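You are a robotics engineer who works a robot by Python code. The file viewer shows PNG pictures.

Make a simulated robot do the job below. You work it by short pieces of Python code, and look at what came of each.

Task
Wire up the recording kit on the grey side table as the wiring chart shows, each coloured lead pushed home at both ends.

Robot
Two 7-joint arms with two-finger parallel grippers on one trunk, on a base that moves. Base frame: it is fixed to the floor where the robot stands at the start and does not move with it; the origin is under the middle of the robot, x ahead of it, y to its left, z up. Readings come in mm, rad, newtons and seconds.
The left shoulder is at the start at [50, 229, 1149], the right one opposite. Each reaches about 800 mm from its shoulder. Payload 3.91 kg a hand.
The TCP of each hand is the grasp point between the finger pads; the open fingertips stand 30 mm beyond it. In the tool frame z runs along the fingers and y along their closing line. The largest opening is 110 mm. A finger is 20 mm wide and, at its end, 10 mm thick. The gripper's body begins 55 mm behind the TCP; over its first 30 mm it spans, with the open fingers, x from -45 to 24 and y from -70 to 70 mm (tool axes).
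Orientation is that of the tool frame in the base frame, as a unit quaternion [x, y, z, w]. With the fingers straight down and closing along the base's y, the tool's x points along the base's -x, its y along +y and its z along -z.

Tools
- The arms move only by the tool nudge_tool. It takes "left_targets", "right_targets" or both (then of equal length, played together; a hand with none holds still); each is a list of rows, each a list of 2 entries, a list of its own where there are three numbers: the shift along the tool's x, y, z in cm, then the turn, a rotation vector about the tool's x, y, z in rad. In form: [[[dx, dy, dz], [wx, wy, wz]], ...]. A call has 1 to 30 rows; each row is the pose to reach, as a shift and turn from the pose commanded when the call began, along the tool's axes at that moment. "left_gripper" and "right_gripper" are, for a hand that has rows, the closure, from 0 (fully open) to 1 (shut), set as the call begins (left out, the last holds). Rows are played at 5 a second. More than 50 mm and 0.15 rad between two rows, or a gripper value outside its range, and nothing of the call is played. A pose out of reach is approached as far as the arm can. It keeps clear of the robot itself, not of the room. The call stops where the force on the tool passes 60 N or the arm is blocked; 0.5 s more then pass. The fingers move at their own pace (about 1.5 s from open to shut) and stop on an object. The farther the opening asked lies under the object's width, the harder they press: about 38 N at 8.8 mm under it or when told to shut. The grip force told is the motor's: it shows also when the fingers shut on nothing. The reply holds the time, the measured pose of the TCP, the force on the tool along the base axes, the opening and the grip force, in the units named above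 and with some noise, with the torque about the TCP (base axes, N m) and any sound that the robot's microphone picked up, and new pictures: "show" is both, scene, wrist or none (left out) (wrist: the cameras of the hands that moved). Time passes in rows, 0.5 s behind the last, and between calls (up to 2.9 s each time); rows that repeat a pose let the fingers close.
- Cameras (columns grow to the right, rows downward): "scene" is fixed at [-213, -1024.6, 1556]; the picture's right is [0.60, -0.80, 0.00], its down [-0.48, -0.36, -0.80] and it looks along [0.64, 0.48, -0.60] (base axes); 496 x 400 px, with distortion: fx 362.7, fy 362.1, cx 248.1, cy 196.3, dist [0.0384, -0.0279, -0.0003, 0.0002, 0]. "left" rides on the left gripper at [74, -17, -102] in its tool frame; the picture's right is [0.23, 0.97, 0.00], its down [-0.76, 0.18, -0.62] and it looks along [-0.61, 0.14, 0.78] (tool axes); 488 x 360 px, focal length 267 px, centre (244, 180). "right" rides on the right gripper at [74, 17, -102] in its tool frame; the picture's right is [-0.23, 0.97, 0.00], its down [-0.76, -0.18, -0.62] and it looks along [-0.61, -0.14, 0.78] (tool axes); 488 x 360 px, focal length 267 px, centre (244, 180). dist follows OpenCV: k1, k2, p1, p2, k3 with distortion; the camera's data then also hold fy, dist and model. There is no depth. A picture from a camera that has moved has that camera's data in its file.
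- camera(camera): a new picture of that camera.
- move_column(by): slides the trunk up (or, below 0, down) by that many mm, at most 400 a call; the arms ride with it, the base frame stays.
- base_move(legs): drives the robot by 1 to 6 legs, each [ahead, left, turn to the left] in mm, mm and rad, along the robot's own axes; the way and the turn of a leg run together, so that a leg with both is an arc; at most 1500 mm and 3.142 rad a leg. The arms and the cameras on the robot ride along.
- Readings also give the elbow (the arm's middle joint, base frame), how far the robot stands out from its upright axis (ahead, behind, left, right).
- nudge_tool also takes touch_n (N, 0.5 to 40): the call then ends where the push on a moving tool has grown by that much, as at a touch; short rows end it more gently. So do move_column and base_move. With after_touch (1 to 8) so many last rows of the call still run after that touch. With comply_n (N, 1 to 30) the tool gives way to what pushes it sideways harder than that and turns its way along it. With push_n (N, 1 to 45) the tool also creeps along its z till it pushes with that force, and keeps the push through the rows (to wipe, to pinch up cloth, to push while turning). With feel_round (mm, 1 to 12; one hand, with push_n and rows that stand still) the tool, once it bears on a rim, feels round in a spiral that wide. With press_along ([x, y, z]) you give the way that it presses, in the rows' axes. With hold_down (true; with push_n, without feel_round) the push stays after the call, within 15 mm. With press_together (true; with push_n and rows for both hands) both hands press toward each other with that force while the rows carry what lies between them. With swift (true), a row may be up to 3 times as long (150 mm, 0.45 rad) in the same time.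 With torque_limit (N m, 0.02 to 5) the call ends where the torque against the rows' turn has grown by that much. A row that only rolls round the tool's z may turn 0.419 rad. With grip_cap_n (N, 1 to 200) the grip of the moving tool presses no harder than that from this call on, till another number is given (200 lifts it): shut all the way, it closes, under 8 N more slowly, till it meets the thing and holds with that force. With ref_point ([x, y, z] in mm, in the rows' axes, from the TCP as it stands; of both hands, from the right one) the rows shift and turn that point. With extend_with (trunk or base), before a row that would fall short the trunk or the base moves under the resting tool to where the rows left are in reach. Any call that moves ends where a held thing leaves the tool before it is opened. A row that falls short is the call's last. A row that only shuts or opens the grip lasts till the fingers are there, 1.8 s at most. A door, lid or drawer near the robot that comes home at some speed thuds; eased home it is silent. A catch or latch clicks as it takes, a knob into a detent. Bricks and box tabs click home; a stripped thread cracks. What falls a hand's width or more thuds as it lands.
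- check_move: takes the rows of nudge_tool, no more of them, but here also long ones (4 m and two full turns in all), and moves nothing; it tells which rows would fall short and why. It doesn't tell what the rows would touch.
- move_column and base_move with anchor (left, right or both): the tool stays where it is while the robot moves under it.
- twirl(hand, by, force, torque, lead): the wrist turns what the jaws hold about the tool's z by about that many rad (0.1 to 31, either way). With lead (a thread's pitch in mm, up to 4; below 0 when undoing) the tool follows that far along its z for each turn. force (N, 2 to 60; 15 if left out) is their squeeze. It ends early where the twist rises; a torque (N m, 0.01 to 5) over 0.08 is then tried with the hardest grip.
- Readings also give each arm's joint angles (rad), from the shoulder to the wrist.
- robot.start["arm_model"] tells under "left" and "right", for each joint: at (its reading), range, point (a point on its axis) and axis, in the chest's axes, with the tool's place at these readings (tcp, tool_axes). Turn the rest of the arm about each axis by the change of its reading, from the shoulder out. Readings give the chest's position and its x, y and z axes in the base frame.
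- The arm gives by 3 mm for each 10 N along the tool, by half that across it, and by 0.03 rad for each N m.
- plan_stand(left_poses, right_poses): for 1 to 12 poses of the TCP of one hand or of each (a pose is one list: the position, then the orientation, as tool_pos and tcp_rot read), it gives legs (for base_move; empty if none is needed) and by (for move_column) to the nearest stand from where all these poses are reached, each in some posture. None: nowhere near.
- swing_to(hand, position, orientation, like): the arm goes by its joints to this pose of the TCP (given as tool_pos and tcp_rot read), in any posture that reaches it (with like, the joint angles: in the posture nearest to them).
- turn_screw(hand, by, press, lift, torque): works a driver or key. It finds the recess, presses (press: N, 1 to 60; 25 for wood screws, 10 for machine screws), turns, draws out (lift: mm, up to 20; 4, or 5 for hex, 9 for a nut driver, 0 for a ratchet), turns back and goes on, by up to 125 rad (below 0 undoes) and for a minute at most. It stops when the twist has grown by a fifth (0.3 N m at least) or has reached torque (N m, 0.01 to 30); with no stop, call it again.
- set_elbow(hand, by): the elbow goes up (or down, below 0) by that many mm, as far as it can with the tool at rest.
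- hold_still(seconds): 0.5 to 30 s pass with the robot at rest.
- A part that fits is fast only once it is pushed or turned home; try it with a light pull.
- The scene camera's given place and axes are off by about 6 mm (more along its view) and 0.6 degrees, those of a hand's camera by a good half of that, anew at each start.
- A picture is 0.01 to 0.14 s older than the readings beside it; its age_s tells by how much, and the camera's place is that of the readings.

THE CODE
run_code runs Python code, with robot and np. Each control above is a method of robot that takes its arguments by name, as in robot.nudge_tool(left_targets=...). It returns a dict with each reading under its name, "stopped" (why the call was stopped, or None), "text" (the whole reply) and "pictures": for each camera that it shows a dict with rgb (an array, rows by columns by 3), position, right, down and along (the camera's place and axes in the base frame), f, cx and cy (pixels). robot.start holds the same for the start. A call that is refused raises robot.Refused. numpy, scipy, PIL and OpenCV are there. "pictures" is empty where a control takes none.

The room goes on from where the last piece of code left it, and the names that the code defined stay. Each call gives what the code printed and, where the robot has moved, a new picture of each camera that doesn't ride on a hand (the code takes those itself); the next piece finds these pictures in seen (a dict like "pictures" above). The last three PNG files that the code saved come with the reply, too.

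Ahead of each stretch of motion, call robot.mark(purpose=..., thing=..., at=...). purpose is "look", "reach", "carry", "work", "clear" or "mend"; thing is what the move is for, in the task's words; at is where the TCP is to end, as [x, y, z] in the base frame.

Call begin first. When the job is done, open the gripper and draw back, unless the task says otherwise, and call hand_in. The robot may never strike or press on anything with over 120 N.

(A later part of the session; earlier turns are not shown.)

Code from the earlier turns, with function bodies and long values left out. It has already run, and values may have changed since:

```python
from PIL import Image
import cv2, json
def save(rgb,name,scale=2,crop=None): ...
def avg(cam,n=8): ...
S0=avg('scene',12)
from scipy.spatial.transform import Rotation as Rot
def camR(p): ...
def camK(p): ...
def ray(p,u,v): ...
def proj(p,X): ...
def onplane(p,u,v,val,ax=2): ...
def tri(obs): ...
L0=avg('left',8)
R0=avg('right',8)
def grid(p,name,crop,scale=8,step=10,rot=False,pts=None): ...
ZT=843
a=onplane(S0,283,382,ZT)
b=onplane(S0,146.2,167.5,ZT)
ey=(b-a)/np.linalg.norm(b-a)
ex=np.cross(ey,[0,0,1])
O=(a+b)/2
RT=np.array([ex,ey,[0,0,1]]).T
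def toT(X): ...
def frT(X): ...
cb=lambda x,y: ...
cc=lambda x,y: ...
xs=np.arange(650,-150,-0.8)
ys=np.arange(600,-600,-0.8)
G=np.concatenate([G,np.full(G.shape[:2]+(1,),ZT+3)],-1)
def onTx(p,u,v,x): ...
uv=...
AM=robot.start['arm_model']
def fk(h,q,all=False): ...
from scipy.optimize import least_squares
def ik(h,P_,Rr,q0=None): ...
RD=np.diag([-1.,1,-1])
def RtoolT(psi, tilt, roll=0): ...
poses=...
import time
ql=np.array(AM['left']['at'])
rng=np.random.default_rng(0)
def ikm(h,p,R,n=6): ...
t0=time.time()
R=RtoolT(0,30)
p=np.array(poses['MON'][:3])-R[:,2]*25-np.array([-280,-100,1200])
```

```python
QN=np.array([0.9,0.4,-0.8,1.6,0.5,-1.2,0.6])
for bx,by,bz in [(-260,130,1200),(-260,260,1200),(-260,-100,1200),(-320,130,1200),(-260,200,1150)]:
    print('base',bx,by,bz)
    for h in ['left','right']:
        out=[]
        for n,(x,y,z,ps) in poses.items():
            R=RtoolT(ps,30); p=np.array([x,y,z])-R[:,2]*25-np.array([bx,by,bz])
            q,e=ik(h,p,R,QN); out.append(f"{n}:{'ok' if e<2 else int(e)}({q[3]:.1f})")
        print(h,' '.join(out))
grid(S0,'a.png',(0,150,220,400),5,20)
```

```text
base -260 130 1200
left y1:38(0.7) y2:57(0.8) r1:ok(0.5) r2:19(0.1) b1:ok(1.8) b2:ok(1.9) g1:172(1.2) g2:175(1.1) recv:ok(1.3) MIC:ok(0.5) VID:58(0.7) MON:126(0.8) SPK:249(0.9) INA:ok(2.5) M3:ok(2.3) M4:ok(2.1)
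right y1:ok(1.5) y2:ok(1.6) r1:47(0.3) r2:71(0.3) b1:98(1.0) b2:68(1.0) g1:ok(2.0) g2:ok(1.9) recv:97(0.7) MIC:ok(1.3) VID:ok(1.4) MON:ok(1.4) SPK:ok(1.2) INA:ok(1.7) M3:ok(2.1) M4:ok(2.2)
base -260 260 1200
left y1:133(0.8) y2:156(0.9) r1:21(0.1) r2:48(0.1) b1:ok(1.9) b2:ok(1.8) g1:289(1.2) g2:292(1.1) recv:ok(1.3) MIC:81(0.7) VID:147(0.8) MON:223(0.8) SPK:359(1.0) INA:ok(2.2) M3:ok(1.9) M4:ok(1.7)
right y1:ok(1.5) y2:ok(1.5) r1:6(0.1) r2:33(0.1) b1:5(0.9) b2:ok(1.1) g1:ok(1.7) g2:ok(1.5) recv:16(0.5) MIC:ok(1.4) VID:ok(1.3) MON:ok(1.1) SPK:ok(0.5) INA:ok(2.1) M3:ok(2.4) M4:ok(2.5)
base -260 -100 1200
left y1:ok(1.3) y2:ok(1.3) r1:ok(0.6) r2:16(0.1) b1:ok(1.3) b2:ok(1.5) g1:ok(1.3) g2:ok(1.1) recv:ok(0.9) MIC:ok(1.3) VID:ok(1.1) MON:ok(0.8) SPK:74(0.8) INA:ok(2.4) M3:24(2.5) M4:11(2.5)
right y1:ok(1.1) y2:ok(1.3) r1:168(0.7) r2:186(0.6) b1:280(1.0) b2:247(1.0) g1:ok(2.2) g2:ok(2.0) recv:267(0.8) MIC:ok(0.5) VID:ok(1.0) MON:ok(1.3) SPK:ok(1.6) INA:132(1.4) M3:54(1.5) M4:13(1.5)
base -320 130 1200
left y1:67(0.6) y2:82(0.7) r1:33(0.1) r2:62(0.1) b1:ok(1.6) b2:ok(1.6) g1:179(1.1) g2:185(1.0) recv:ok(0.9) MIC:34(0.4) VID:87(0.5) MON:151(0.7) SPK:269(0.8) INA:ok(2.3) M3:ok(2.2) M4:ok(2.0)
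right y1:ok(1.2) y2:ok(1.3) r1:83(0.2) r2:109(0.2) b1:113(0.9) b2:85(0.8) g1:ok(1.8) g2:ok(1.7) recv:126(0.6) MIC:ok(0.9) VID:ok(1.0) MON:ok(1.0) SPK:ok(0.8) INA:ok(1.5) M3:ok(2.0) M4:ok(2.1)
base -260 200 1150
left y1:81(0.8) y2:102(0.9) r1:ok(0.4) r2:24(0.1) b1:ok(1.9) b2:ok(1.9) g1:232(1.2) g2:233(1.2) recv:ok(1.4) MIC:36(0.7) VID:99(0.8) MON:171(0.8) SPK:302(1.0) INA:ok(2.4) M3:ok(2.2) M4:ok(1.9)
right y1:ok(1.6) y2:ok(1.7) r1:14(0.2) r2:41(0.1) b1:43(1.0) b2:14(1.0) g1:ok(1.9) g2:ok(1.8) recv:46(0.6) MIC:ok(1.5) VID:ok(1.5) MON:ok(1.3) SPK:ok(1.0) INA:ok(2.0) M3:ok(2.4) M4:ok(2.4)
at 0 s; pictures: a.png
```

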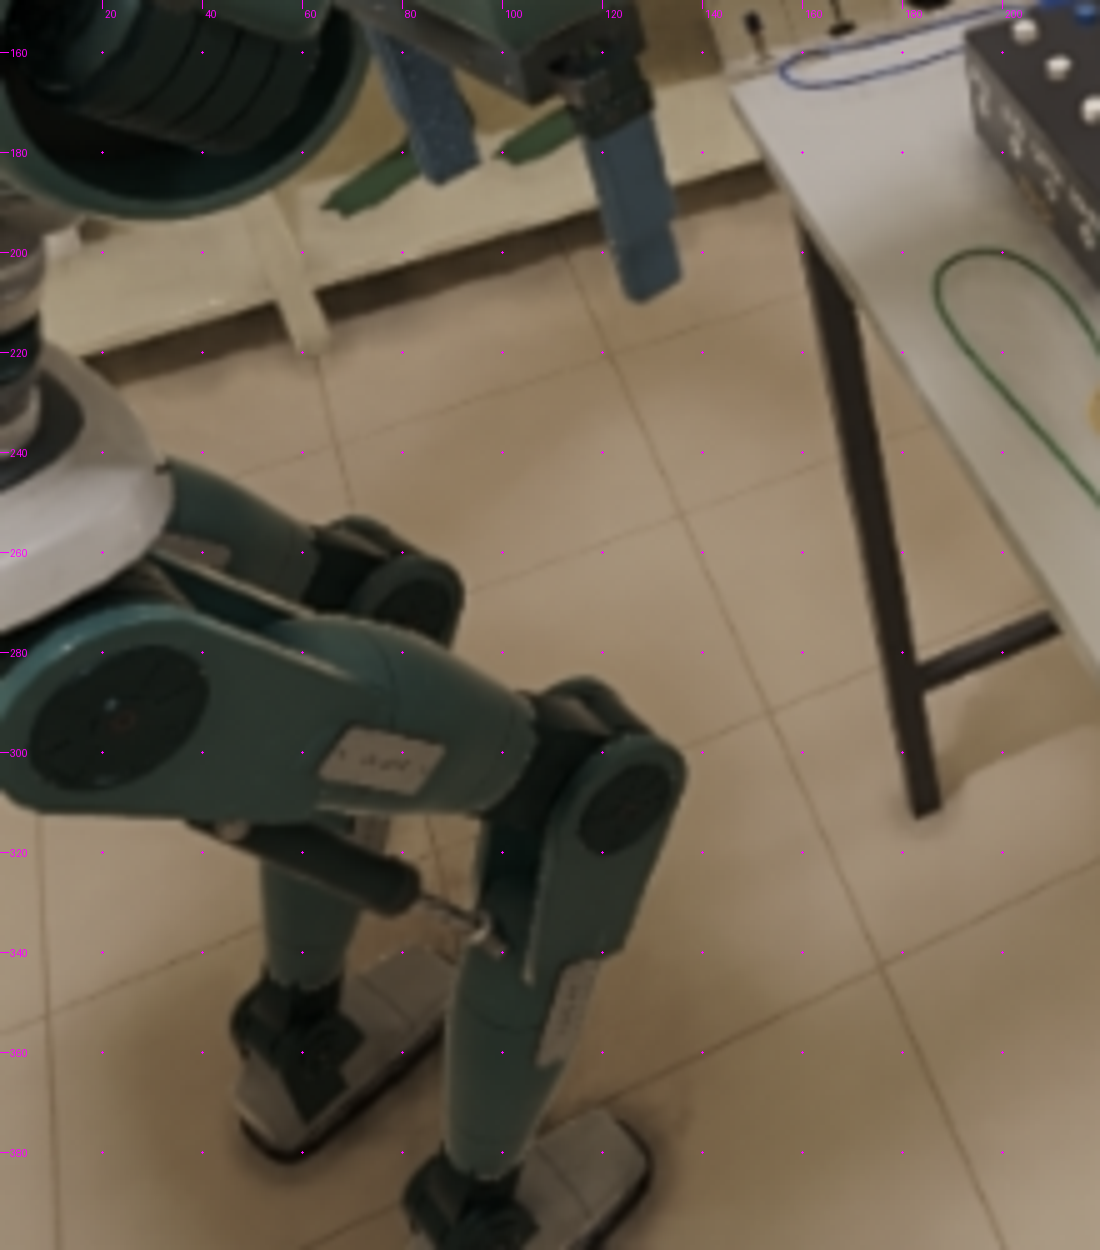

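```python
def pose_from(G,psi,tilt,roll=0,dz=25):
    R=RtoolT(psi,tilt,roll); p=np.array(G,float)-R[:,2]*dz
    return frT(p),RT@R
def plist(p,R): return [float(v) for v in p]+[float(v) for v in Rot.from_matrix(R).as_quat()]
RP=[((353,126,850),-90,20),((393,128,850),-90,20),((370,21,878),0,20),((80,116,878),0,20),((324,-113,850),-28,25),((306,-149,850),-28,25),((80,279,878),0,25),((385,395,878),0,25),((258,403,850),0,30)]
LP=[((258,443,850),0,30),((260,280,925),0,10)]
print(robot.plan_stand(right_poses=[plist(*pose_from(*a)) for a in RP],left_poses=[plist(*pose_from(*a)) for a in LP]))
def inchest(G,psi,tilt,st):
    R=RtoolT(psi,tilt); Rz=Rot.from_euler('z',st[3],degrees=True).as_matrix()
    return Rz.T@(np.array(G)-R[:,2]*25-np.array(st[:3])),Rz.T@R
for st in [(-280,290,1200,20),(-280,200,1200,20),(-290,180,1200,23.7),(-290,150,1180,23.7),(-290,130,1150,23.7),(-300,150,1150,30)]:
    print(st)
    for h,PS in [('right',RP),('left',LP)]:
        o=[]
        for a in PS:
            q,e=ik(h,*inchest(*a,st),QN); o.append(f"{int(e)}({q[1]:.1f},{q[3]:.2f},{q[5]:.1f})")
        print('  ',h,' '.join(o))
```

```text
{'stopped': None, 'text': 'legs: None\nby: None', 'legs': None, 'by': None, 'pictures': {}}
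(-280, 290, 1200, 20)
   right 0(0.4,1.11,-1.9) 0(0.4,0.80,-1.8) 0(1.1,1.51,-1.3) 33(1.0,2.46,-1.7) 0(0.9,1.58,-1.4) 0(0.8,1.59,-1.4) 0(0.6,2.37,-2.0) 0(0.1,0.99,-1.4) 0(0.2,1.54,-1.7)
   left 0(0.1,1.38,-1.3) 12(-0.4,0.83,-1.4)
(-280, 200, 1200, 20)
   right 0(0.2,0.92,-1.9) 0(0.1,0.49,-1.7) 0(0.8,1.53,-1.5) 8(0.7,2.46,-2.0) 0(1.2,1.70,-1.3) 0(1.4,1.74,-1.1) 0(0.3,2.10,-2.0) 0(-0.3,0.27,-1.2) 0(-0.1,1.17,-1.6)
   left 0(0.3,1.41,-1.3) 0(-0.3,0.97,-1.7)
(-290, 180, 1200, 23.7)
   right 0(0.2,0.90,-1.9) 0(0.2,0.46,-1.7) 0(0.9,1.54,-1.5) 4(0.8,2.46,-2.0) 0(1.3,1.71,-1.2) 0(1.4,1.76,-1.1) 0(0.3,2.07,-2.0) 3(-0.3,0.14,-1.1) 0(-0.1,1.13,-1.6)
   left 0(0.2,1.27,-1.2) 0(-0.3,0.80,-1.6)
(-290, 150, 1180, 23.7)
   right 0(0.2,0.84,-1.9) 0(0.1,0.28,-1.6) 0(0.8,1.55,-1.5) 0(0.8,2.45,-2.0) 0(1.1,1.76,-1.4) 0(1.4,1.82,-1.2) 0(0.3,1.99,-2.0) 15(-0.3,0.13,-1.1) 0(-0.1,1.00,-1.5)
   left 0(0.2,1.29,-1.2) 0(-0.3,0.88,-1.7)
(-290, 130, 1150, 23.7)
   right 0(-0.1,0.81,-2.0) 0(0.0,0.15,-1.6) 0(0.8,1.56,-1.6) 0(0.7,2.44,-2.0) 0(1.0,1.80,-1.6) 0(0.8,1.87,-1.7) 0(0.2,1.95,-2.0) 23(-0.3,0.13,-1.1) 0(-0.2,0.92,-1.6)
   left 0(0.3,1.32,-1.3) 0(-0.2,0.92,-1.7)
(-300, 150, 1150, 30)
   right 0(-0.1,1.02,-2.0) 0(0.3,0.68,-1.9) 0(1.0,1.64,-1.6) 19(0.9,2.46,-2.0) 0(0.9,1.83,-1.7) 0(0.7,1.88,-1.8) 0(0.4,2.10,-2.0) 0(-0.1,0.29,-1.3) 0(0.0,1.18,-1.7)
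   left 0(0.1,1.12,-1.3) 8(-0.4,0.66,-1.4)
at 0 s; pictures: scene
```

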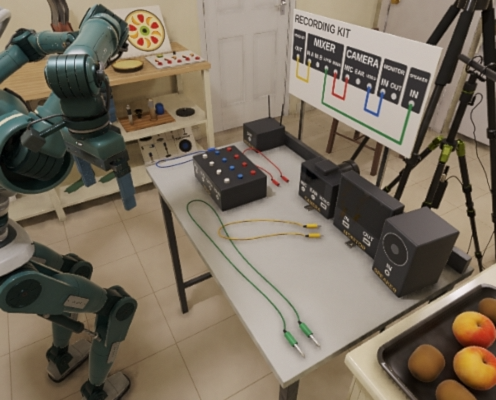

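```python
print('table leg foot',toT(onplane(S0,184.5,312,0)))
print('shelf foot',toT(onplane(S0,62,219,0)),onplane(S0,62,219,0))
for y in (-100,-130,-160): print('knee',onplane(S0,136,303,y,1),'toe',onplane(S0,130,380,y,1),'hip',onplane(S0,34,246,y+80,1))
print('shelf',tri([(S0,76,184),(L0,425,185)]))
for st in [(-240,290,1210,10),(-310,290,1210,10),(-240,290,1270,10)]:
    print(st)
    for h,PS in [('right',RP),('left',LP)]:
        o=[]
        for a in PS:
            q,e=ik(h,*inchest(*a,st),QN); o.append(f"{int(e)}({q[1]:.1f},{q[3]:.2f},{q[5]:.1f},{q[6]:.1f})")
        print('  ',h,' '.join(o))
```

```text
table leg foot [ 38.663 404.091   0.   ]
shelf foot [-391.529 1471.754    0.   ] [ 518.655 1044.314    0.   ]
knee [ 257.764 -100.     310.92 ] toe [ 128.774 -100.    -108.609] hip [ 38.657 -20.    763.03 ]
knee [ 242.489 -130.     351.318] toe [ 117.684 -130.     -54.599] hip [ 31.142 -50.    786.71 ]
knee [ 227.214 -160.     391.717] toe [ 106.595 -160.      -0.588] hip [ 23.627 -80.    810.39 ]
shelf (array([650.987, 773.318, 405.896]), [95.46, 95.46])
(-240, 290, 1210, 10)
   right 0(0.2,1.08,-1.9,2.0) 0(0.2,0.76,-1.8,2.0) 0(0.8,1.52,-1.4,0.6) 28(0.8,2.46,-1.8,1.1) 0(1.1,1.61,-1.2,1.0) 0(1.3,1.62,-1.1,1.0) 0(0.4,2.31,-2.0,1.8) 0(-0.1,0.90,-1.4,0.9) 0(0.0,1.47,-1.6,1.2)
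   left 0(0.4,1.73,-1.4,0.8) 0(-0.2,1.24,-1.8,0.9)
(-310, 290, 1210, 10)
   right 0(0.1,0.32,-1.5,1.9) 26(0.0,0.13,-1.4,1.9) 0(0.7,1.13,-1.4,0.4) 0(1.0,2.37,-1.6,1.2) 0(0.9,1.28,-1.3,0.8) 0(1.0,1.30,-1.2,0.8) 0(0.3,2.15,-1.9,1.2) 8(-0.3,0.13,-1.0,0.7) 0(-0.0,1.20,-1.5,1.1)
   left 0(0.2,1.41,-1.3,0.7) 0(-0.3,0.75,-1.6,0.7)
(-240, 290, 1270, 10)
   right 0(0.2,0.93,-1.7,2.0) 0(0.1,0.52,-1.5,2.0) 0(0.8,1.42,-1.3,0.5) 0(1.0,2.43,-1.5,1.4) 0(1.0,1.48,-1.1,1.0) 0(1.1,1.50,-1.0,1.0) 0(0.4,2.18,-1.8,1.3) 0(-0.1,0.74,-1.2,0.9) 0(-0.0,1.33,-1.5,1.2)
   left 0(0.3,1.60,-1.3,0.8) 0(-0.2,1.16,-1.7,0.8)
at 0 s; pictures: none, as the robot has not moved
```

```python
TH=np.arctan2(ex[1],ex[0])
last=dict(robot.start)
def upd(r,pr=True,hands=('left','right')):
    for k,v in r.items():
        if k!='pictures': last[k]=v
    if pr:
        print('t',r.get('t'),'stopped:',r['stopped'],{k:v for k,v in r.items() if k not in robot.start})
        for h in hands:
            if h+'_tool_pos' in r:
                print(' ',h,'T',toT(r[h+'_tool_pos']),'F_T',np.array(r[h+'_force'])@RT,'open',r[h+'_opening'],'gf',r[h+'_grip_force'],'q',r[h+'_joint angles'])
    return r
def leg_to(xt,yt,hd):
    x,y,th=last['robot x, y, heading']; g=frT([xt,yt,0]); dth=TH+np.radians(hd)-th
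    d=Rot.from_euler('z',-th-dth/2).apply([g[0]-x,g[1]-y,0])/np.sinc(dth/2/np.pi)
    return [float(d[0]),float(d[1]),float(dth)]
fl=lambda v:[round(float(x),1) for x in v]
robot.mark(purpose='reach',thing='red lead',at=fl(frT([393,135,875])))
upd(robot.move_column(by=110))
lg=leg_to(-240,280,10); print(lg)
r=upd(robot.base_move(legs=[lg])); print(r['text'])
print(toT(list(r['robot x, y, heading'][:2])+[0]),np.degrees(r['robot x, y, heading'][2]-TH))
L1=avg('left',6); R1=avg('right',6)
def show(p,name,scale=2.5,crop=None):
    im=Image.fromarray(np.asarray(p['rgb']).astype(np.uint8))
    if crop: im=im.crop(crop)
    im.resize((int(im.width*scale),int(im.height*scale)),Image.LANCZOS).rotate(180).save(name)
show(L1,'l.png'); show(R1,'r.png')
```

```text
t 1.9 stopped: None {}
  left T [-122.033  442.466 1212.4  ] F_T [-0.309 -0.79   0.2  ] open 109.9 gf 0.0 q [1.869, 0.257, -1.419, 1.803, -1.234, 1.717, -1.546]
  right T [-198.492 -121.317 1293.9  ] F_T [-0.04   0.092  0.9  ] open 109.8 gf 0.0 q [2.347, 0.093, 1.009, 2.065, 0.693, 1.527, 0.773]
[191.65216902168515, -83.8053833670395, -0.23944648721113052]
t 7.7 stopped: stopped in leg 1: the robot was blocked (the scanner: something stands in the base's way); the commanded pose is now the measured one {'stops so far': 1, 'stopped in leg 1': "the robot was blocked (the scanner: something stands in the base's way); the commanded pose is now the measured one"}
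  left T [  69.19   365.108 1212.1  ] F_T [ 0.366  0.161 -0.3  ] open 109.9 gf 0.0 q [1.869, 0.257, -1.419, 1.803, -1.232, 1.717, -1.546]
  right T [-110.161 -174.651 1294.1  ] F_T [ 0.464 -0.561 -0.1  ] open 109.8 gf 0.0 q [2.347, 0.091, 1.007, 2.063, 0.691, 1.529, 0.773]
t: 7.7
left_tool_pos: [496.5, -154.2, 1212.1]
left_tcp_rot: [0.092, 0.996, 0.0, 0.0]
left_force: [0.4, 0.0, -0.3]
left_ft_torque: [-0.03, 0.0, 0.02]
left_opening: 109.9
left_grip_force: 0.0
left_joint angles: [1.869, 0.257, -1.419, 1.803, -1.232, 1.717, -1.546]
left_elbow: [538.5, 137.2, 1349.0]
right_tool_pos: [115.6, -576.6, 1294.1]
right_tcp_rot: [0.091, 0.996, 0.0, 0.0]
right_force: [0.2, -0.7, -0.1]
right_ft_torque: [0.02, -0.05, -0.02]
right_opening: 109.8
right_grip_force: 0.0
right_joint angles: [2.347, 0.091, 1.007, 2.063, 0.691, 1.529, 0.773]
right_elbow: [357.6, -399.5, 1481.0]
trunk travel left (down, up): [-479.0, 24.0]
robot x, y, heading: [150.5, -84.3, -0.187]
stands out: [410.0, 295.0, 342.0, 563.0]
chest position: [152.8, -81.9, 1260.1]
chest axes: [[0.9829, -0.1839, 0.0], [0.1839, 0.9829, 0.0], [0.0, 0.0, 1.0]]
stops so far: 1
stopped in leg 1: the robot was blocked (the scanner: something stands in the base's way); the commanded pose is now the measured one
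[-275.775  290.268    0.   ] 12.947666587971543
at 8 s; pictures: scene, l.png, r.png
```

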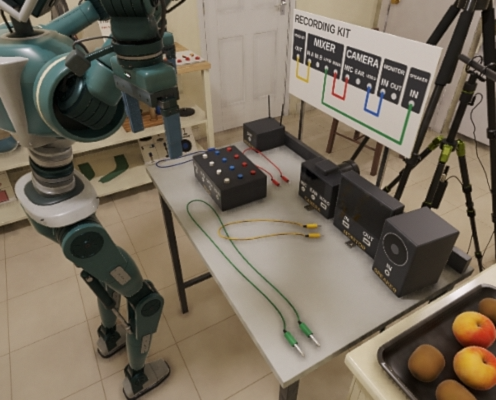

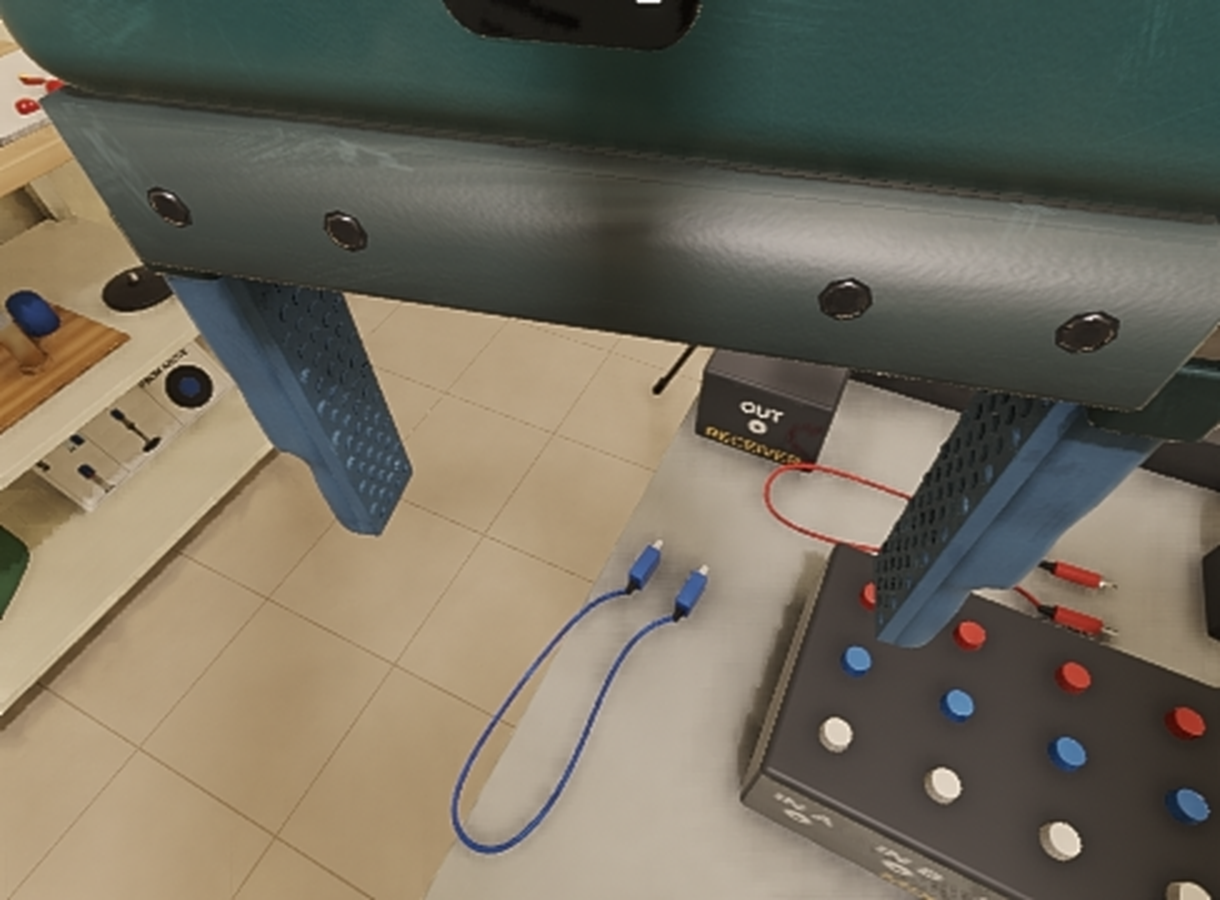

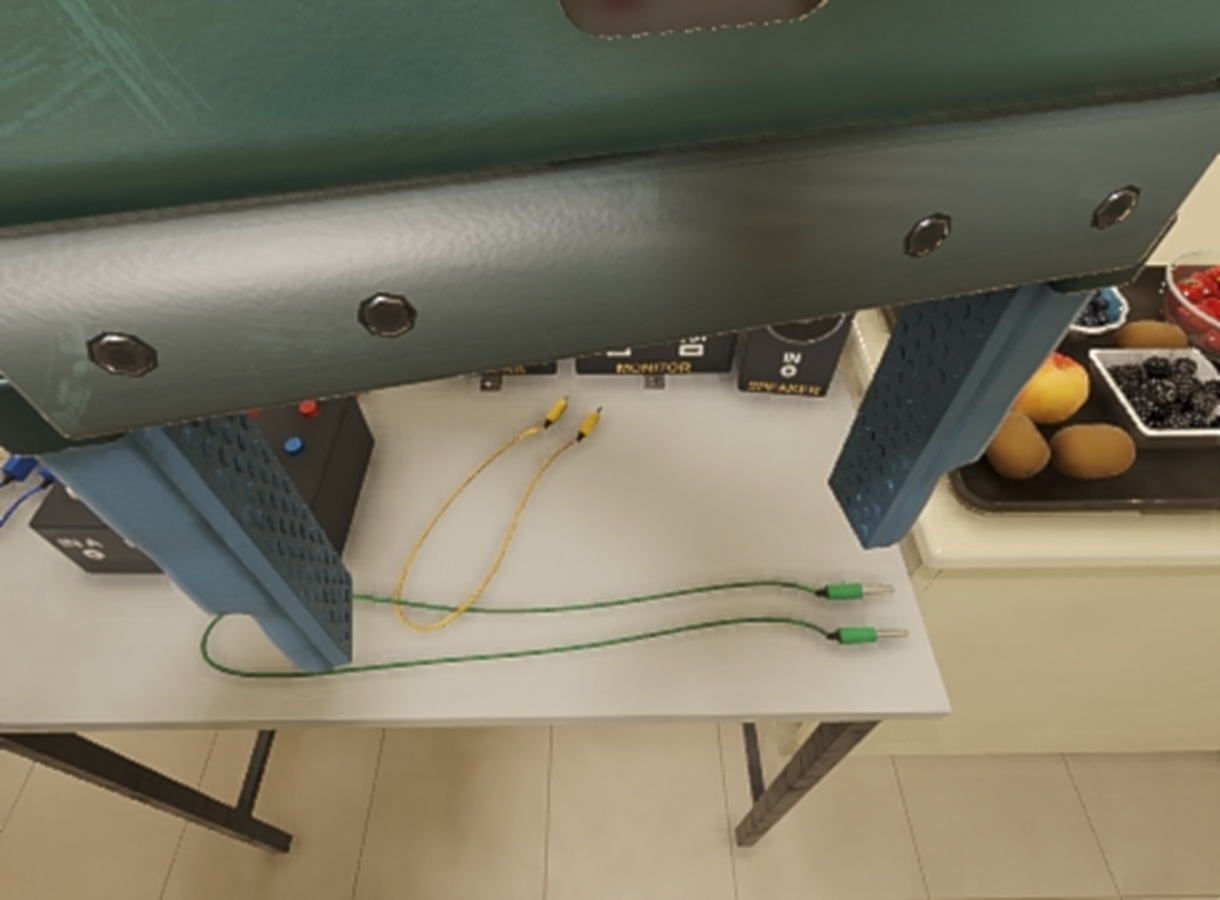

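```python
def un(x,y,s=2.5): return (488-x/s-.5,360-y/s-.5)
def cmask(rgb,c):
    r,g,b=[rgb[...,i].astype(float) for i in range(3)]; s=r+g+b+30
    return {'red':(r-np.maximum(g,b))/s*3,'green':(g-np.maximum(r,b))/s*6,'blue':(b-r)/s*3,'yellow':((r+g)/2-b)/s*3-.25,'white':(s-30)/3/200-.3}[c]
def cen(p,uv,c,rad=8,th=.5):
    u,v=uv
    for it in range(3):
        Y,X=np.mgrid[:p['rgb'].shape[0],:p['rgb'].shape[1]]; m=cmask(p['rgb'],c); w=((X-u)**2+(Y-v)**2<rad**2)
        m=np.clip(m-th*m[w].max()*.6,0,th*m[w].max()*.8)*w
        u,v=(m*X).sum()/m.sum(),(m*Y).sum()/m.sum()
    return (u,v)
OBS={}
def add(n,p,uv): OBS.setdefault(n,[]).append((p,float(uv[0]),float(uv[1])))
S0['cam']='scene'
for p in (L0,L1): p['cam']='left'
for p in (R0,R1): p['cam']='right'
add('FR',S0,(283,382));add('FR',R0,(41.2,111.2));add('FR',R1,un(951,712))
add('FL',S0,(146.2,167.5));add('FL',L0,(203.2,112.3))
for n,c,l in [('g1','green',[(S0,(290.3,338),9),(R0,(83,148),11),(R1,un(857,635),10)]),('g2','green',[(S0,(305.7,329),9),(R0,(87.5,165.3),11),(R1,un(843,591),10)]),
 ('y1','yellow',[(S0,cc(188,603),8),(R1,un(557,410),8)]),('y2','yellow',[(S0,cc(207,668),8),(R1,un(591,423),8)]),
 ('r1','red',[(S0,cb(950,685),6),(L1,un(1078,620),12)]),('r2','red',[(S0,cb(1016,660),6),(L1,un(1078,574),12)]),
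 ('recv','white',[(S0,cb(768,379),2.6),(L1,un(757,427),3.6)]),('SPK','white',[(S0,cc(716,929),4),(R1,un(789,370),3.3)]),
 ('INA','white',[(L0,(30,126),7),(R1,un(94,555),4),(L1,un(797,817),4)]),
 ('k11','white',[(S0,cb(455,495),3.5),(L1,un(835,733),9)]),('k21','white',[(S0,cb(502,547),3.5),(L1,un(943,784),9)]),('k31','white',[(S0,cb(553,604),3.5),(L1,un(1061,839),10)]),
 ('k22','blue',[(S0,cb(590,523),3.5),(L1,un(958,703),9)]),('k32','blue',[(S0,cb(644,578),3.5),(L1,un(1068,752),10)]),('k42','blue',[(S0,cb(702,637),3.5),(L1,un(1190,804),10),(R1,un(293,445),5)]),
 ('k33','red',[(S0,cb(730,553),3.5),(L1,un(1074,676),9)]),('k43','red',[(S0,cb(791,610),3.5),(L1,un(1187,722),10),(R1,un(308,407),5)])]:
    for p,uv,rad in l: add(n,p,cen(p,uv,c,rad))
add('mixFLb',L0,(67.5,127));add('mixFLb',L1,un(741,798));add('mixFLb',R1,un(87,573))
add('mixFLt',S0,cb(371,500));add('mixFLt',L1,un(766,768));add('mixFLt',R1,un(30,524))
add('mixBRb',S0,cb(884,780));add('mixBRb',R1,un(375,441))
add('spkFL',S0,cc(610,905));add('spkFL',R1,un(738,390));add('spkFR',S0,cc(797,1103));add('spkFR',R1,un(826,397))
add('monFL',S0,cc(338,590));add('monFL',R1,un(576,374));add('camFR',S0,cc(300,553));add('camFR',R1,un(556,374))
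add('recvFL',S0,cb(725,405));add('recvFL',L1,un(695,438))
CAL={'scene':np.zeros(6),'left':np.zeros(6),'right':np.zeros(6)}
def cor(p,cal=None):
    c=(cal or CAL)[p['cam']]; R=camR(p); R2=R@Rot.from_rotvec(c[3:]/1000).as_matrix(); q=dict(p)
    q['position']=np.array(p['position'])+R@c[:3]; q['right'],q['down'],q['along']=R2.T; return q
PT={}
def bundle(extra=None,pr=True):
    names=[n for n in OBS if len(OBS[n])>1]
    X0=np.concatenate([CAL['scene'],CAL['left'],CAL['right']]+[tri([(cor(p),u,v) for p,u,v in OBS[n]])[0] for n in names])
    pics={}
    for i,n in enumerate(names):
        for p,u,v in OBS[n]: pics.setdefault(id(p),(p,[],[])); pics[id(p)][1].append(i); pics[id(p)][2].append((u,v))
    def f(X):
        cal={'scene':X[:6],'left':X[6:12],'right':X[12:18]}; Pn=X[18:].reshape(-1,3); res=[]
        for p,ii,uv in pics.values(): res.append(((proj(cor(p,cal),Pn[ii])-np.array(uv))/0.45).ravel())
        res+= [X[:6]/[4,4,7,7,7,7],X[6:12]/[2,2,3.5,4,4,4],X[12:18]/[2,2,3.5,4,4,4]]
        if extra: res.append(extra(cal,dict(zip(names,Pn))))
        return np.concatenate(res)
    s=least_squares(f,X0,loss='soft_l1',f_scale=1.5); X=s.x
    CAL.update({'scene':X[:6],'left':X[6:12],'right':X[12:18]}); sd=np.sqrt(np.diag(np.linalg.pinv(s.jac.T@s.jac)))
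    for i,k in enumerate(CAL): print(k,CAL[k],'+-',sd[6*i:6*i+6].round(1))
    for i,n in enumerate(names):
        PT[n]=X[18+3*i:21+3*i]
        if pr is True or n in pr: print(n,toT(PT[n]).round(1),sd[18+3*i:21+3*i].round(1),[round(float(np.linalg.norm(proj(cor(p),PT[n])-(u,v))),1) for p,u,v in OBS[n]])
bundle()
```

```text
scene [-1.391  1.623 -1.025 -2.271 -9.472 -0.225] +- [3.2 3.4 3.8 3.4 3.6 3.8]
left [ 0.764 -0.321 -3.337  2.386  0.629  4.596] +- [1.9 1.8 3.4 4.  3.8 2.6]
right [ 0.026  0.836  3.543 -9.222 -2.933 -0.103] +- [1.8 1.8 2.9 4.2 3.  2.4]
FR [ -11.  -447.6  850.2] [2.9 2.2 4. ] [0.1, 0.6, 0.4]
FL [-17.7 446.8 840.7] [4.  2.4 5.1] [0.7, 0.2]
g1 [  47.2 -383.8  861.9] [3.  2.2 3.8] [0.0, 0.2, 0.2]
g2 [  87.2 -382.   861.8] [3.1 2.2 3.8] [0.0, 0.2, 0.2]
y1 [ 304.7 -119.1  852.3] [4.4 2.4 4.7] [0.4, 0.4]
y2 [ 283.4 -154.7  860.2] [4.1 2.3 4.6] [0.5, 0.5]
r1 [330.1 117.2 858.5] [3.9 2.5 4.3] [0.1, 0.0]
r2 [369.9 119.6 858.5] [4.1 2.5 4.4] [0.1, 0.1]
recv [379.6 380.6 888. ] [5.  2.7 4.9] [0.2, 0.1]
SPK [ 331.1 -369.1  893. ] [4.  2.7 4.3] [0.1, 0.1]
INA [111.9 268.5 888.8] [3.3 2.2 3.4] [0.0, 0.1, 0.1]
k11 [145.5 267.7 939.3] [3.3 2.2 4. ] [0.1, 0.0]
k21 [144.5 211.9 940.6] [3.2 2.1 3.8] [0.1, 0.0]
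k31 [143.8 155.9 940.9] [3.1 2.1 3.7] [0.2, 0.1]
k22 [188.9 212.  937.8] [3.3 2.2 3.9] [0.3, 0.1]
k32 [188.4 156.2 938.7] [3.2 2.2 3.8] [0.1, 0.0]
k42 [188.6 100.2 938.8] [3.2 2.  3.7] [0.1, 0.2, 0.3]
k33 [234.1 155.1 938.5] [3.4 2.2 3.8] [0.2, 0.1]
k43 [233.6  99.3 938.8] [3.3 2.  3.7] [0.1, 0.0, 0.1]
mixFLb [114.2 297.9 852.1] [3.4 2.3 3.6] [0.2, 0.4, 0.4]
mixFLt [114.3 296.2 931.9] [3.2 2.2 3.5] [0.3, 0.0, 0.2]
mixBRb [264.6  68.  856.4] [4.8 2.4 5. ] [0.0, 0.0]
spkFL [ 339.5 -322.   853.7] [4.2 2.6 4.5] [0.2, 0.2]
spkFR [ 327.5 -417.5  856.4] [4.1 2.8 4.6] [0.2, 0.3]
monFL [ 366.5 -139.4  852.8] [4.6 2.5 4.7] [0.1, 0.1]
camFR [ 363.9 -116.7  856.4] [4.6 2.5 4.7] [0.1, 0.1]
recvFL [378.6 431.7 846.8] [5.4 2.9 5.3] [0.1, 0.0]
at 8 s; pictures: none, as the robot has not moved
```

```python
def chestpose(): return np.array(last['chest position']),np.array(last['chest axes']).T
def ikw(h,p,R,q0=None):
    c,C=chestpose(); return ik(h,C.T@(p-c),C.T@R,last[h+'_joint angles'] if q0 is None else q0)
p,R=pose_from((50,50,1030),0,22)
q,e=ikw('right',p,R,QN); c,C=chestpose(); print(q,e,toT(C@fk('right',q,True)[2][3]+c))
q2,e2=ikw('right',*pose_from((370,125,860),-90,20),q); print(q2,e2,toT(C@fk('right',q2,True)[2][3]+c))
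robot.mark(purpose='reach',thing='red lead',at=fl(frT([370,133,882])))
r=upd(robot.swing_to(hand='right',position=fl(p),orientation=plist(p,R)[3:],like=[float(v) for v in q]))
def snap(h,n=6):
    ps=[robot.camera(camera=h)['pictures'][h] for i in range(n)]
    p=dict(ps[-1]); p['rgb']=np.mean([np.asarray(a['rgb']).astype(float) for a in ps],0)
    for k in ('position','right','down','along'): p[k]=np.mean([a[k] for a in ps],0)
    p['sd']=np.std([a['position'] for a in ps],0); p['cam']=h; return p
R2=snap('right'); print(R2['sd']); show(R2,'r.png')
```

```text
[ 0.654  1.675 -0.801  2.463  1.396 -1.288  1.069] 68.45486392106143 [-104.015 -220.092 1282.818]
[ 1.108  0.313 -1.178  0.651  0.817 -1.544  2.134] 0.03745747024550286 [ 108.789   67.431 1132.784]
Traceback (most recent call last):
  File "code12", line 9, in <module>
    r=upd(robot.swing_to(hand='right',position=fl(p),orientation=plist(p,R)[3:],like=[float(v) for v in q]))
          ~~~~~~~~~~~~~~^^^^^^^^^^^^^^^^^^^^^^^^^^^^^^^^^^^^^^^^^^^^^^^^^^^^^^^^^^^^^^^^^^^^^^^^^^^^^^^^^^^
Refused: it found no way there; nothing moved
at 8 s; pictures: scene
```

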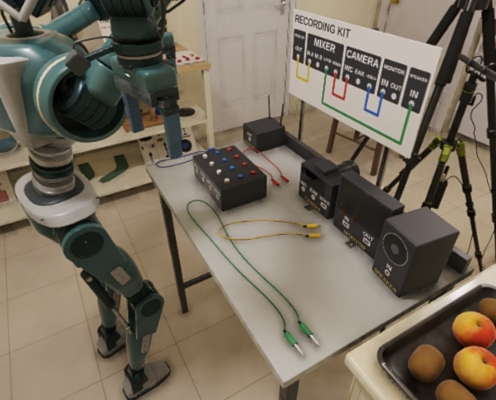

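```python
def snap(h,n=6):
    ps=[robot.camera(camera=h)['pictures'][h] for i in range(n)]
    p=dict(ps[-1]); p['rgb']=np.mean([np.asarray(a['rgb']).astype(float) for a in ps],0)
    for k in ('position','right','down','along'): p[k]=np.mean([a[k] for a in ps],0)
    p['sd']=np.std([a['position'] for a in ps],0); p['cam']=h; return p
p,R=pose_from((275,70,1010),-15,22)
q,e=ikw('right',p,R,QN); c,C=chestpose(); print(q,e,toT(C@fk('right',q,True)[2][3]+c))
assert e<2
r=upd(robot.swing_to(hand='right',position=fl(p),orientation=plist(p,R)[3:],like=[float(v) for v in q]))
R2=snap('right'); print(R2['sd']); show(R2,'r.png')
```

```text
[ 0.627  0.9   -0.523  1.953  0.773 -1.772  1.06 ] 0.005705099116883029 [   7.482 -119.193 1107.952]
t 16.9 stopped: None {'stops so far': 1}
  left T [  69.19   365.108 1212.1  ] F_T [-0.985  0.005 -0.1  ] open 109.9 gf 0.0 q [1.869, 0.257, -1.419, 1.803, -1.234, 1.717, -1.546]
  right T [ 266.371   72.331 1032.   ] F_T [ 0.619 -0.166 -0.3  ] open 109.8 gf 0.0 q [0.616, 0.887, -0.506, 1.953, 0.757, -1.78, 1.051]
[0. 0. 0.]
at 17 s; pictures: scene, r.png
```

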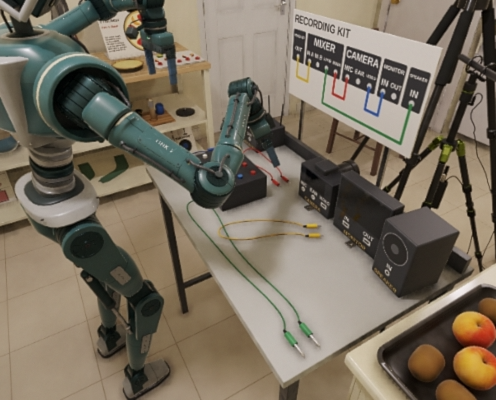

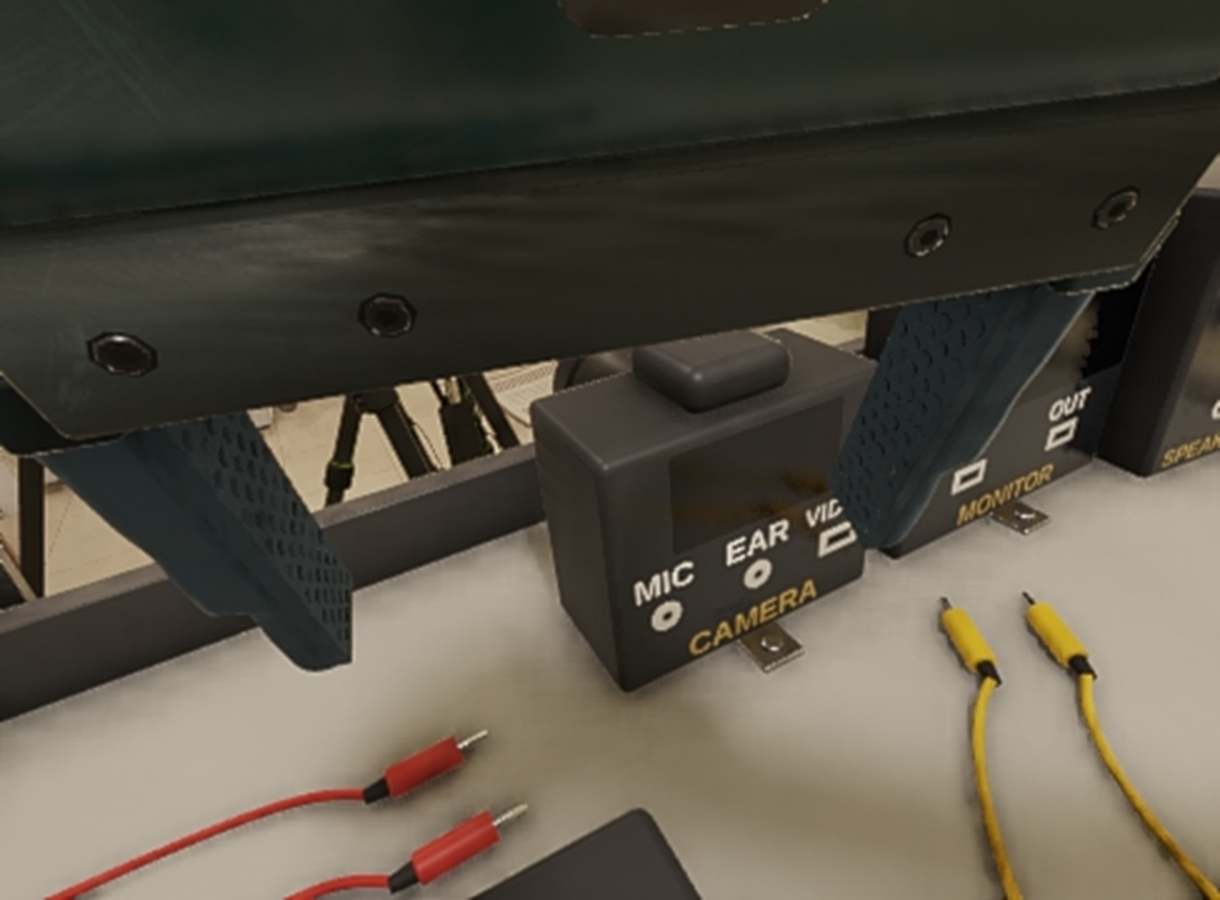

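```python
grid(R2,'a.png',(268,0,352,76),13,5)
grid(R2,'b.png',(40,70,250,205),6,10)
```

```text
at 17 s; pictures: a.png, b.png
```

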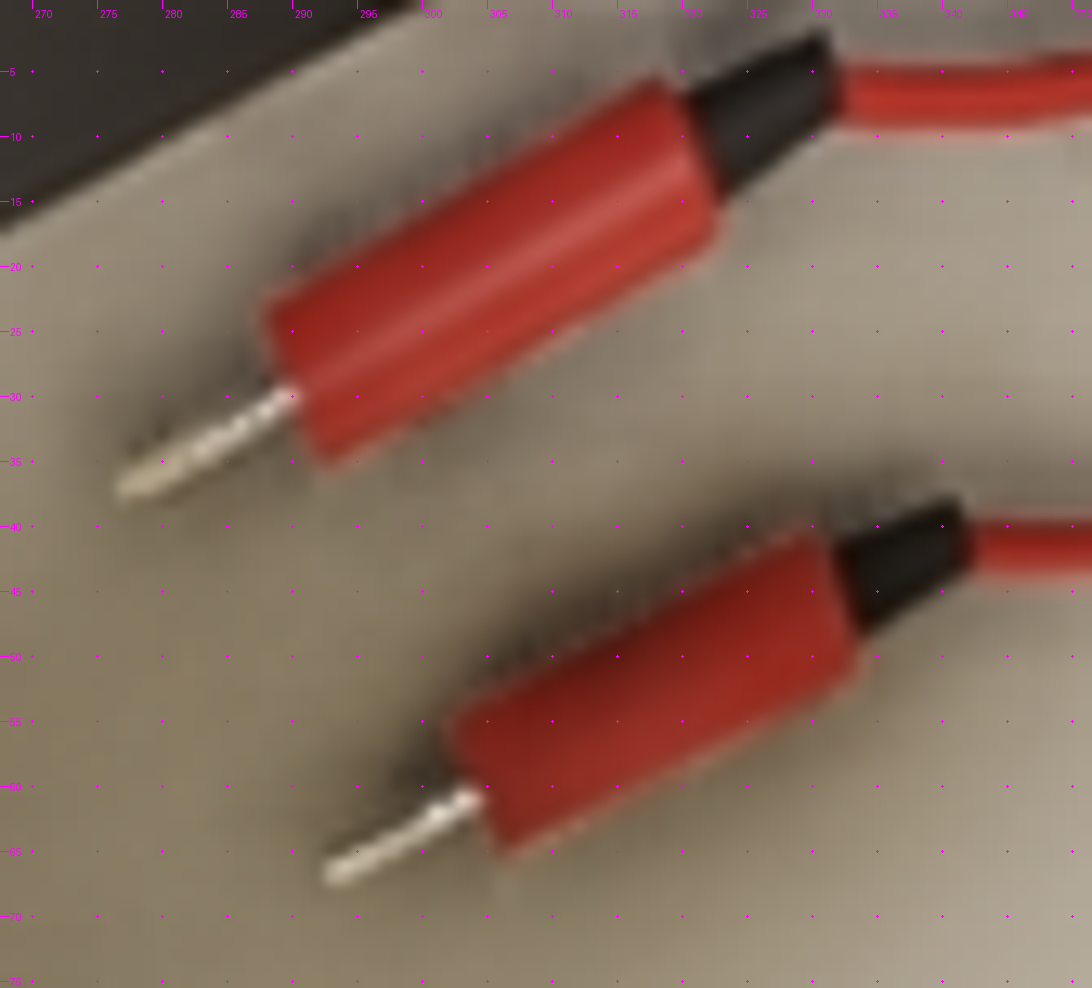

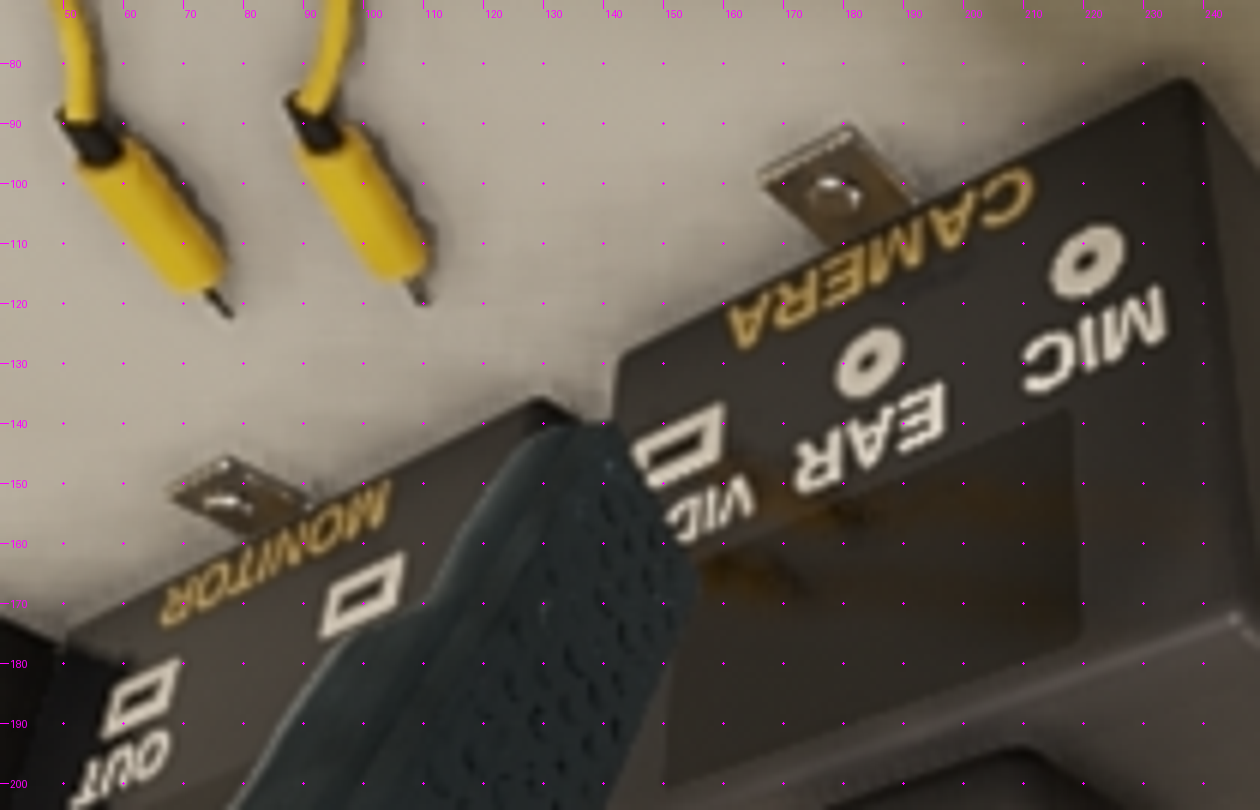

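```python
gb=lambda x,y:(40+x/6-.5,70+y/6-.5)
add('r1',R2,cen(R2,(305.5,20.5),'red',21)); add('r2',R2,cen(R2,(318,53),'red',20))
add('y1',R2,cen(R2,(100,104),'yellow',16)); add('y2',R2,cen(R2,(65,106),'yellow',16))
add('MIC',R2,gb(1087,262)); add('MIC',S0,cen(S0,cc(127,345),'white',2.8))
add('EAR',R2,gb(869,362)); add('EAR',S0,cen(S0,cc(198,400),'white',2.8))
add('VID',R2,gb(678,447)); add('VID',S0,cc(271,461))
add('MON',R2,gb(362,595)); add('MON',S0,cc(426,591))
add('MOUT',R2,gb(140,698)); add('MOUT',S0,cc(572,714)); add('MOUT',R1,cen(R1,un(691,350),'white',6))
add('camFR',R2,gb(618,355)); add('monFL',R2,gb(541,394)); add('camFL',R2,gb(1187,75)); add('camFL',S0,cc(98,382))
bundle()
def cur(h): return np.array(last[h+'_tool_pos'],float),curR(h)
CMD={}
def curR(h):
    return Rot.from_quat(last[h+'_tcp_rot']).as_matrix()
from scipy.interpolate import CubicSpline, PchipInterpolator
def path(h,wps,v=36,w=0.12,n=None,start=None):
    p0,R0_=start or cur(h)
    Ps=np.array([p0]+[a[0] for a in wps]); Ws=np.array([np.zeros(3)]+[Rot.from_matrix(R0_.T@a[1]).as_rotvec() for a in wps])
    c=np.r_[0,np.cumsum(np.maximum(np.linalg.norm(np.diff(Ps,axis=0),axis=1)/v,np.linalg.norm(np.diff(Ws,axis=0),axis=1)/w)+1e-6)]
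    N=n or int(min(30,max(2,np.ceil(c[-1]+2))))
    sp=PchipInterpolator(c,np.c_[Ps,Ws])
    st=np.minimum(1,np.minimum(np.arange(1,N+1),np.arange(N,0,-1))/3.); s=np.cumsum(st)/st.sum()*c[-1]
    X=sp(s)
    return [[[float(a) for a in R0_.T@(x[:3]-p0)/10],[float(a) for a in x[3:]]] for x in X]
def go(h,wps,grip=None,v=36,w=0.12,n=None,chk=True,hold=0,**kw):
    rows=path(h,wps,v,w,n); rows=rows+[rows[-1]]*hold
    if chk:
        c=robot.check_move(**{h+'_targets':rows}); print('check:',c['text'][:400])
        if chk=='only': return c
    a={h+'_targets':rows}
    if grip is not None: a[h+'_gripper']=float(np.clip(1-grip/110,0,1))
    r=upd(robot.nudge_tool(**a,**kw),hands=(h,))
    p,R=cur(h); print('  err_T',(p-wps[-1][0])@RT,np.degrees(Rot.from_matrix(R@wps[-1][1].T).as_rotvec()@RT))
    return r
c=go('right',[pose_from((372,135,935),-90,22)],chk='only'); print(c)
```

```text
scene [-0.513  1.666 -1.328 -2.995 -9.282  0.897] +- [3.  3.4 2.7 3.1 3.1 3.4]
left [ 1.34   0.023 -1.401  1.11   2.054  4.539] +- [1.9 1.7 2.6 2.9 3.4 2.5]
right [-0.077  1.375  4.508 -7.981 -2.336  0.626] +- [1.6 1.8 2.3 2.8 2.3 2.3]
FR [ -10.3 -447.9  848.2] [2.3 1.6 3. ] [0.2, 0.7, 0.5]
FL [-16.2 449.1 838.3] [2.9 1.8 4.3] [0.7, 0.2]
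g1 [  48.2 -384.   860. ] [2.3 1.6 2.9] [0.0, 0.2, 0.3]
g2 [  88.2 -382.2  859.8] [2.4 1.6 2.9] [0.0, 0.2, 0.3]
y1 [ 306.2 -119.8  853.3] [1.8 2.  2.6] [1.1, 0.6, 0.5]
y2 [ 287.3 -153.4  855.4] [1.9 1.9 2.4] [0.5, 0.7, 0.1]
r1 [333.  118.7 855.8] [2.2 1.8 3.2] [0.2, 0.1, 0.1]
r2 [372.5 121.2 855.6] [2.4 1.9 3.2] [0.2, 0.1, 0.0]
recv [382.6 383.  885.1] [3.5 2.2 4. ] [0.3, 0.1]
SPK [ 333.  -369.4  890.4] [2.9 1.9 3.3] [0.1, 0.2]
INA [113.5 270.3 886.8] [2.1 1.7 2.5] [0.0, 0.2, 0.1]
k11 [147.3 269.4 937. ] [2.1 1.8 3.2] [0.1, 0.0]
k21 [146.3 213.4 938.3] [2.  1.8 3. ] [0.1, 0.1]
k31 [145.6 157.4 938.6] [1.9 1.8 2.8] [0.2, 0.1]
k22 [190.8 213.6 935.4] [2.1 1.9 3. ] [0.3, 0.1]
k32 [190.4 157.7 936.3] [1.9 1.9 2.9] [0.1, 0.1]
k42 [190.6 101.5 936.3] [1.9 1.7 2.6] [0.1, 0.2, 0.3]
k33 [236.2 156.6 936. ] [2.  1.9 2.9] [0.2, 0.1]
k43 [235.7 100.7 936.3] [1.9 1.7 2.7] [0.1, 0.0, 0.1]
mixFLb [115.8 299.9 850. ] [2.2 1.8 2.6] [0.3, 0.4, 0.5]
mixFLt [115.8 298.  929.9] [2.1 1.8 2.7] [0.3, 0.0, 0.2]
mixBRb [266.7  69.3 853.6] [3.8 2.2 4.2] [0.0, 0.0]
spkFL [ 341.4 -322.1  850.9] [3.  1.9 3.5] [0.1, 0.1]
spkFR [ 329.3 -417.8  853.6] [2.9 1.9 3.5] [0.2, 0.3]
monFL [ 366.9 -139.6  850.9] [1.8 2.  2.5] [0.2, 0.4, 0.2]
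camFR [ 366.4 -115.5  851.4] [1.8 2.  2.5] [0.6, 0.4, 0.4]
recvFL [381.7 434.5 843.6] [3.9 2.3 4.4] [0.0, 0.0]
MIC [363.7   6.9 887.8] [1.8 2.1 2.6] [0.0, 0.1]
EAR [364.1 -43.1 887.9] [1.7 2.1 2.5] [0.0, 0.1]
VID [364.5 -92.4 887.5] [1.7 2.1 2.4] [0.1, 0.2]
MON [ 365.5 -187.9  888.2] [1.8 2.1 2.4] [0.0, 0.0]
MOUT [ 366.1 -267.7  889. ] [1.8 1.9 2.4] [0.1, 0.3, 0.7]
camFL [366.5  29.6 849.4] [1.9 2.  2.9] [0.0, 0.1]
check: every row is in reach
{'stopped': None, 'text': 'every row is in reach', 'every row is in reach': '', 'pictures': {}}
at 17 s; pictures: scene
```

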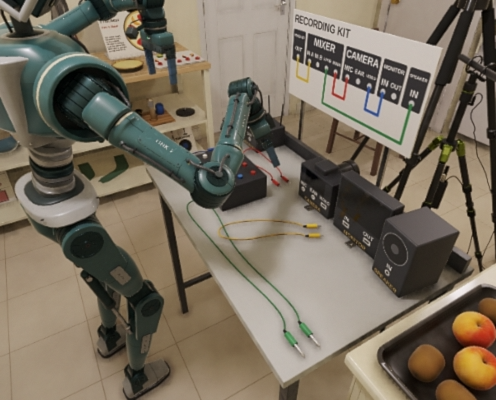

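```python
for n,a,b in [('r2',(342,40.7),(292.7,67)),('r1',(332.3,5.3),(276.5,37.3))]:
    A=toT(onplane(cor(R2),*a,856));B=toT(onplane(cor(R2),*b,856)); print(n,A,B,np.linalg.norm(B-A),np.degrees(np.arctan2(*(B-A)[1::-1])))
r=go('right',[pose_from((335,110,985),-60,22,dz=28.5),pose_from((371.5,145,912),-87,22,dz=28.5)],grip=34)
R3=snap('right'); show(R3,'r.png'); grid(R3,'a.png',(150,50,330,210),7,10,pts=[proj(cor(R3),PT[n]) for n in ('r1','r2')])
```

```text
r2 [371.499 145.014 856.   ] [375.102  92.328 856.   ] 52.809191638282016 -86.0873160834933
r1 [332.134 143.034 856.   ] [334.58   89.285 856.   ] 53.803671871446305 -87.39440969620885
check: every row is in reach
t 20.0 stopped: None {"right joints allow a turn about the tool's z of": [1.222, -5.236], 'stops so far': 1}
  right T [369.105 155.559 939.8  ] F_T [-0.235 -0.212  0.7  ] open 33.7 gf 0.2 q [1.004, 0.194, -0.599, 0.791, 0.244, -1.812, 1.955]
  err_T [-1.836 -0.103  1.375] [-0.015  0.177 -0.211]
at 20 s; pictures: scene, r.png, a.png
```

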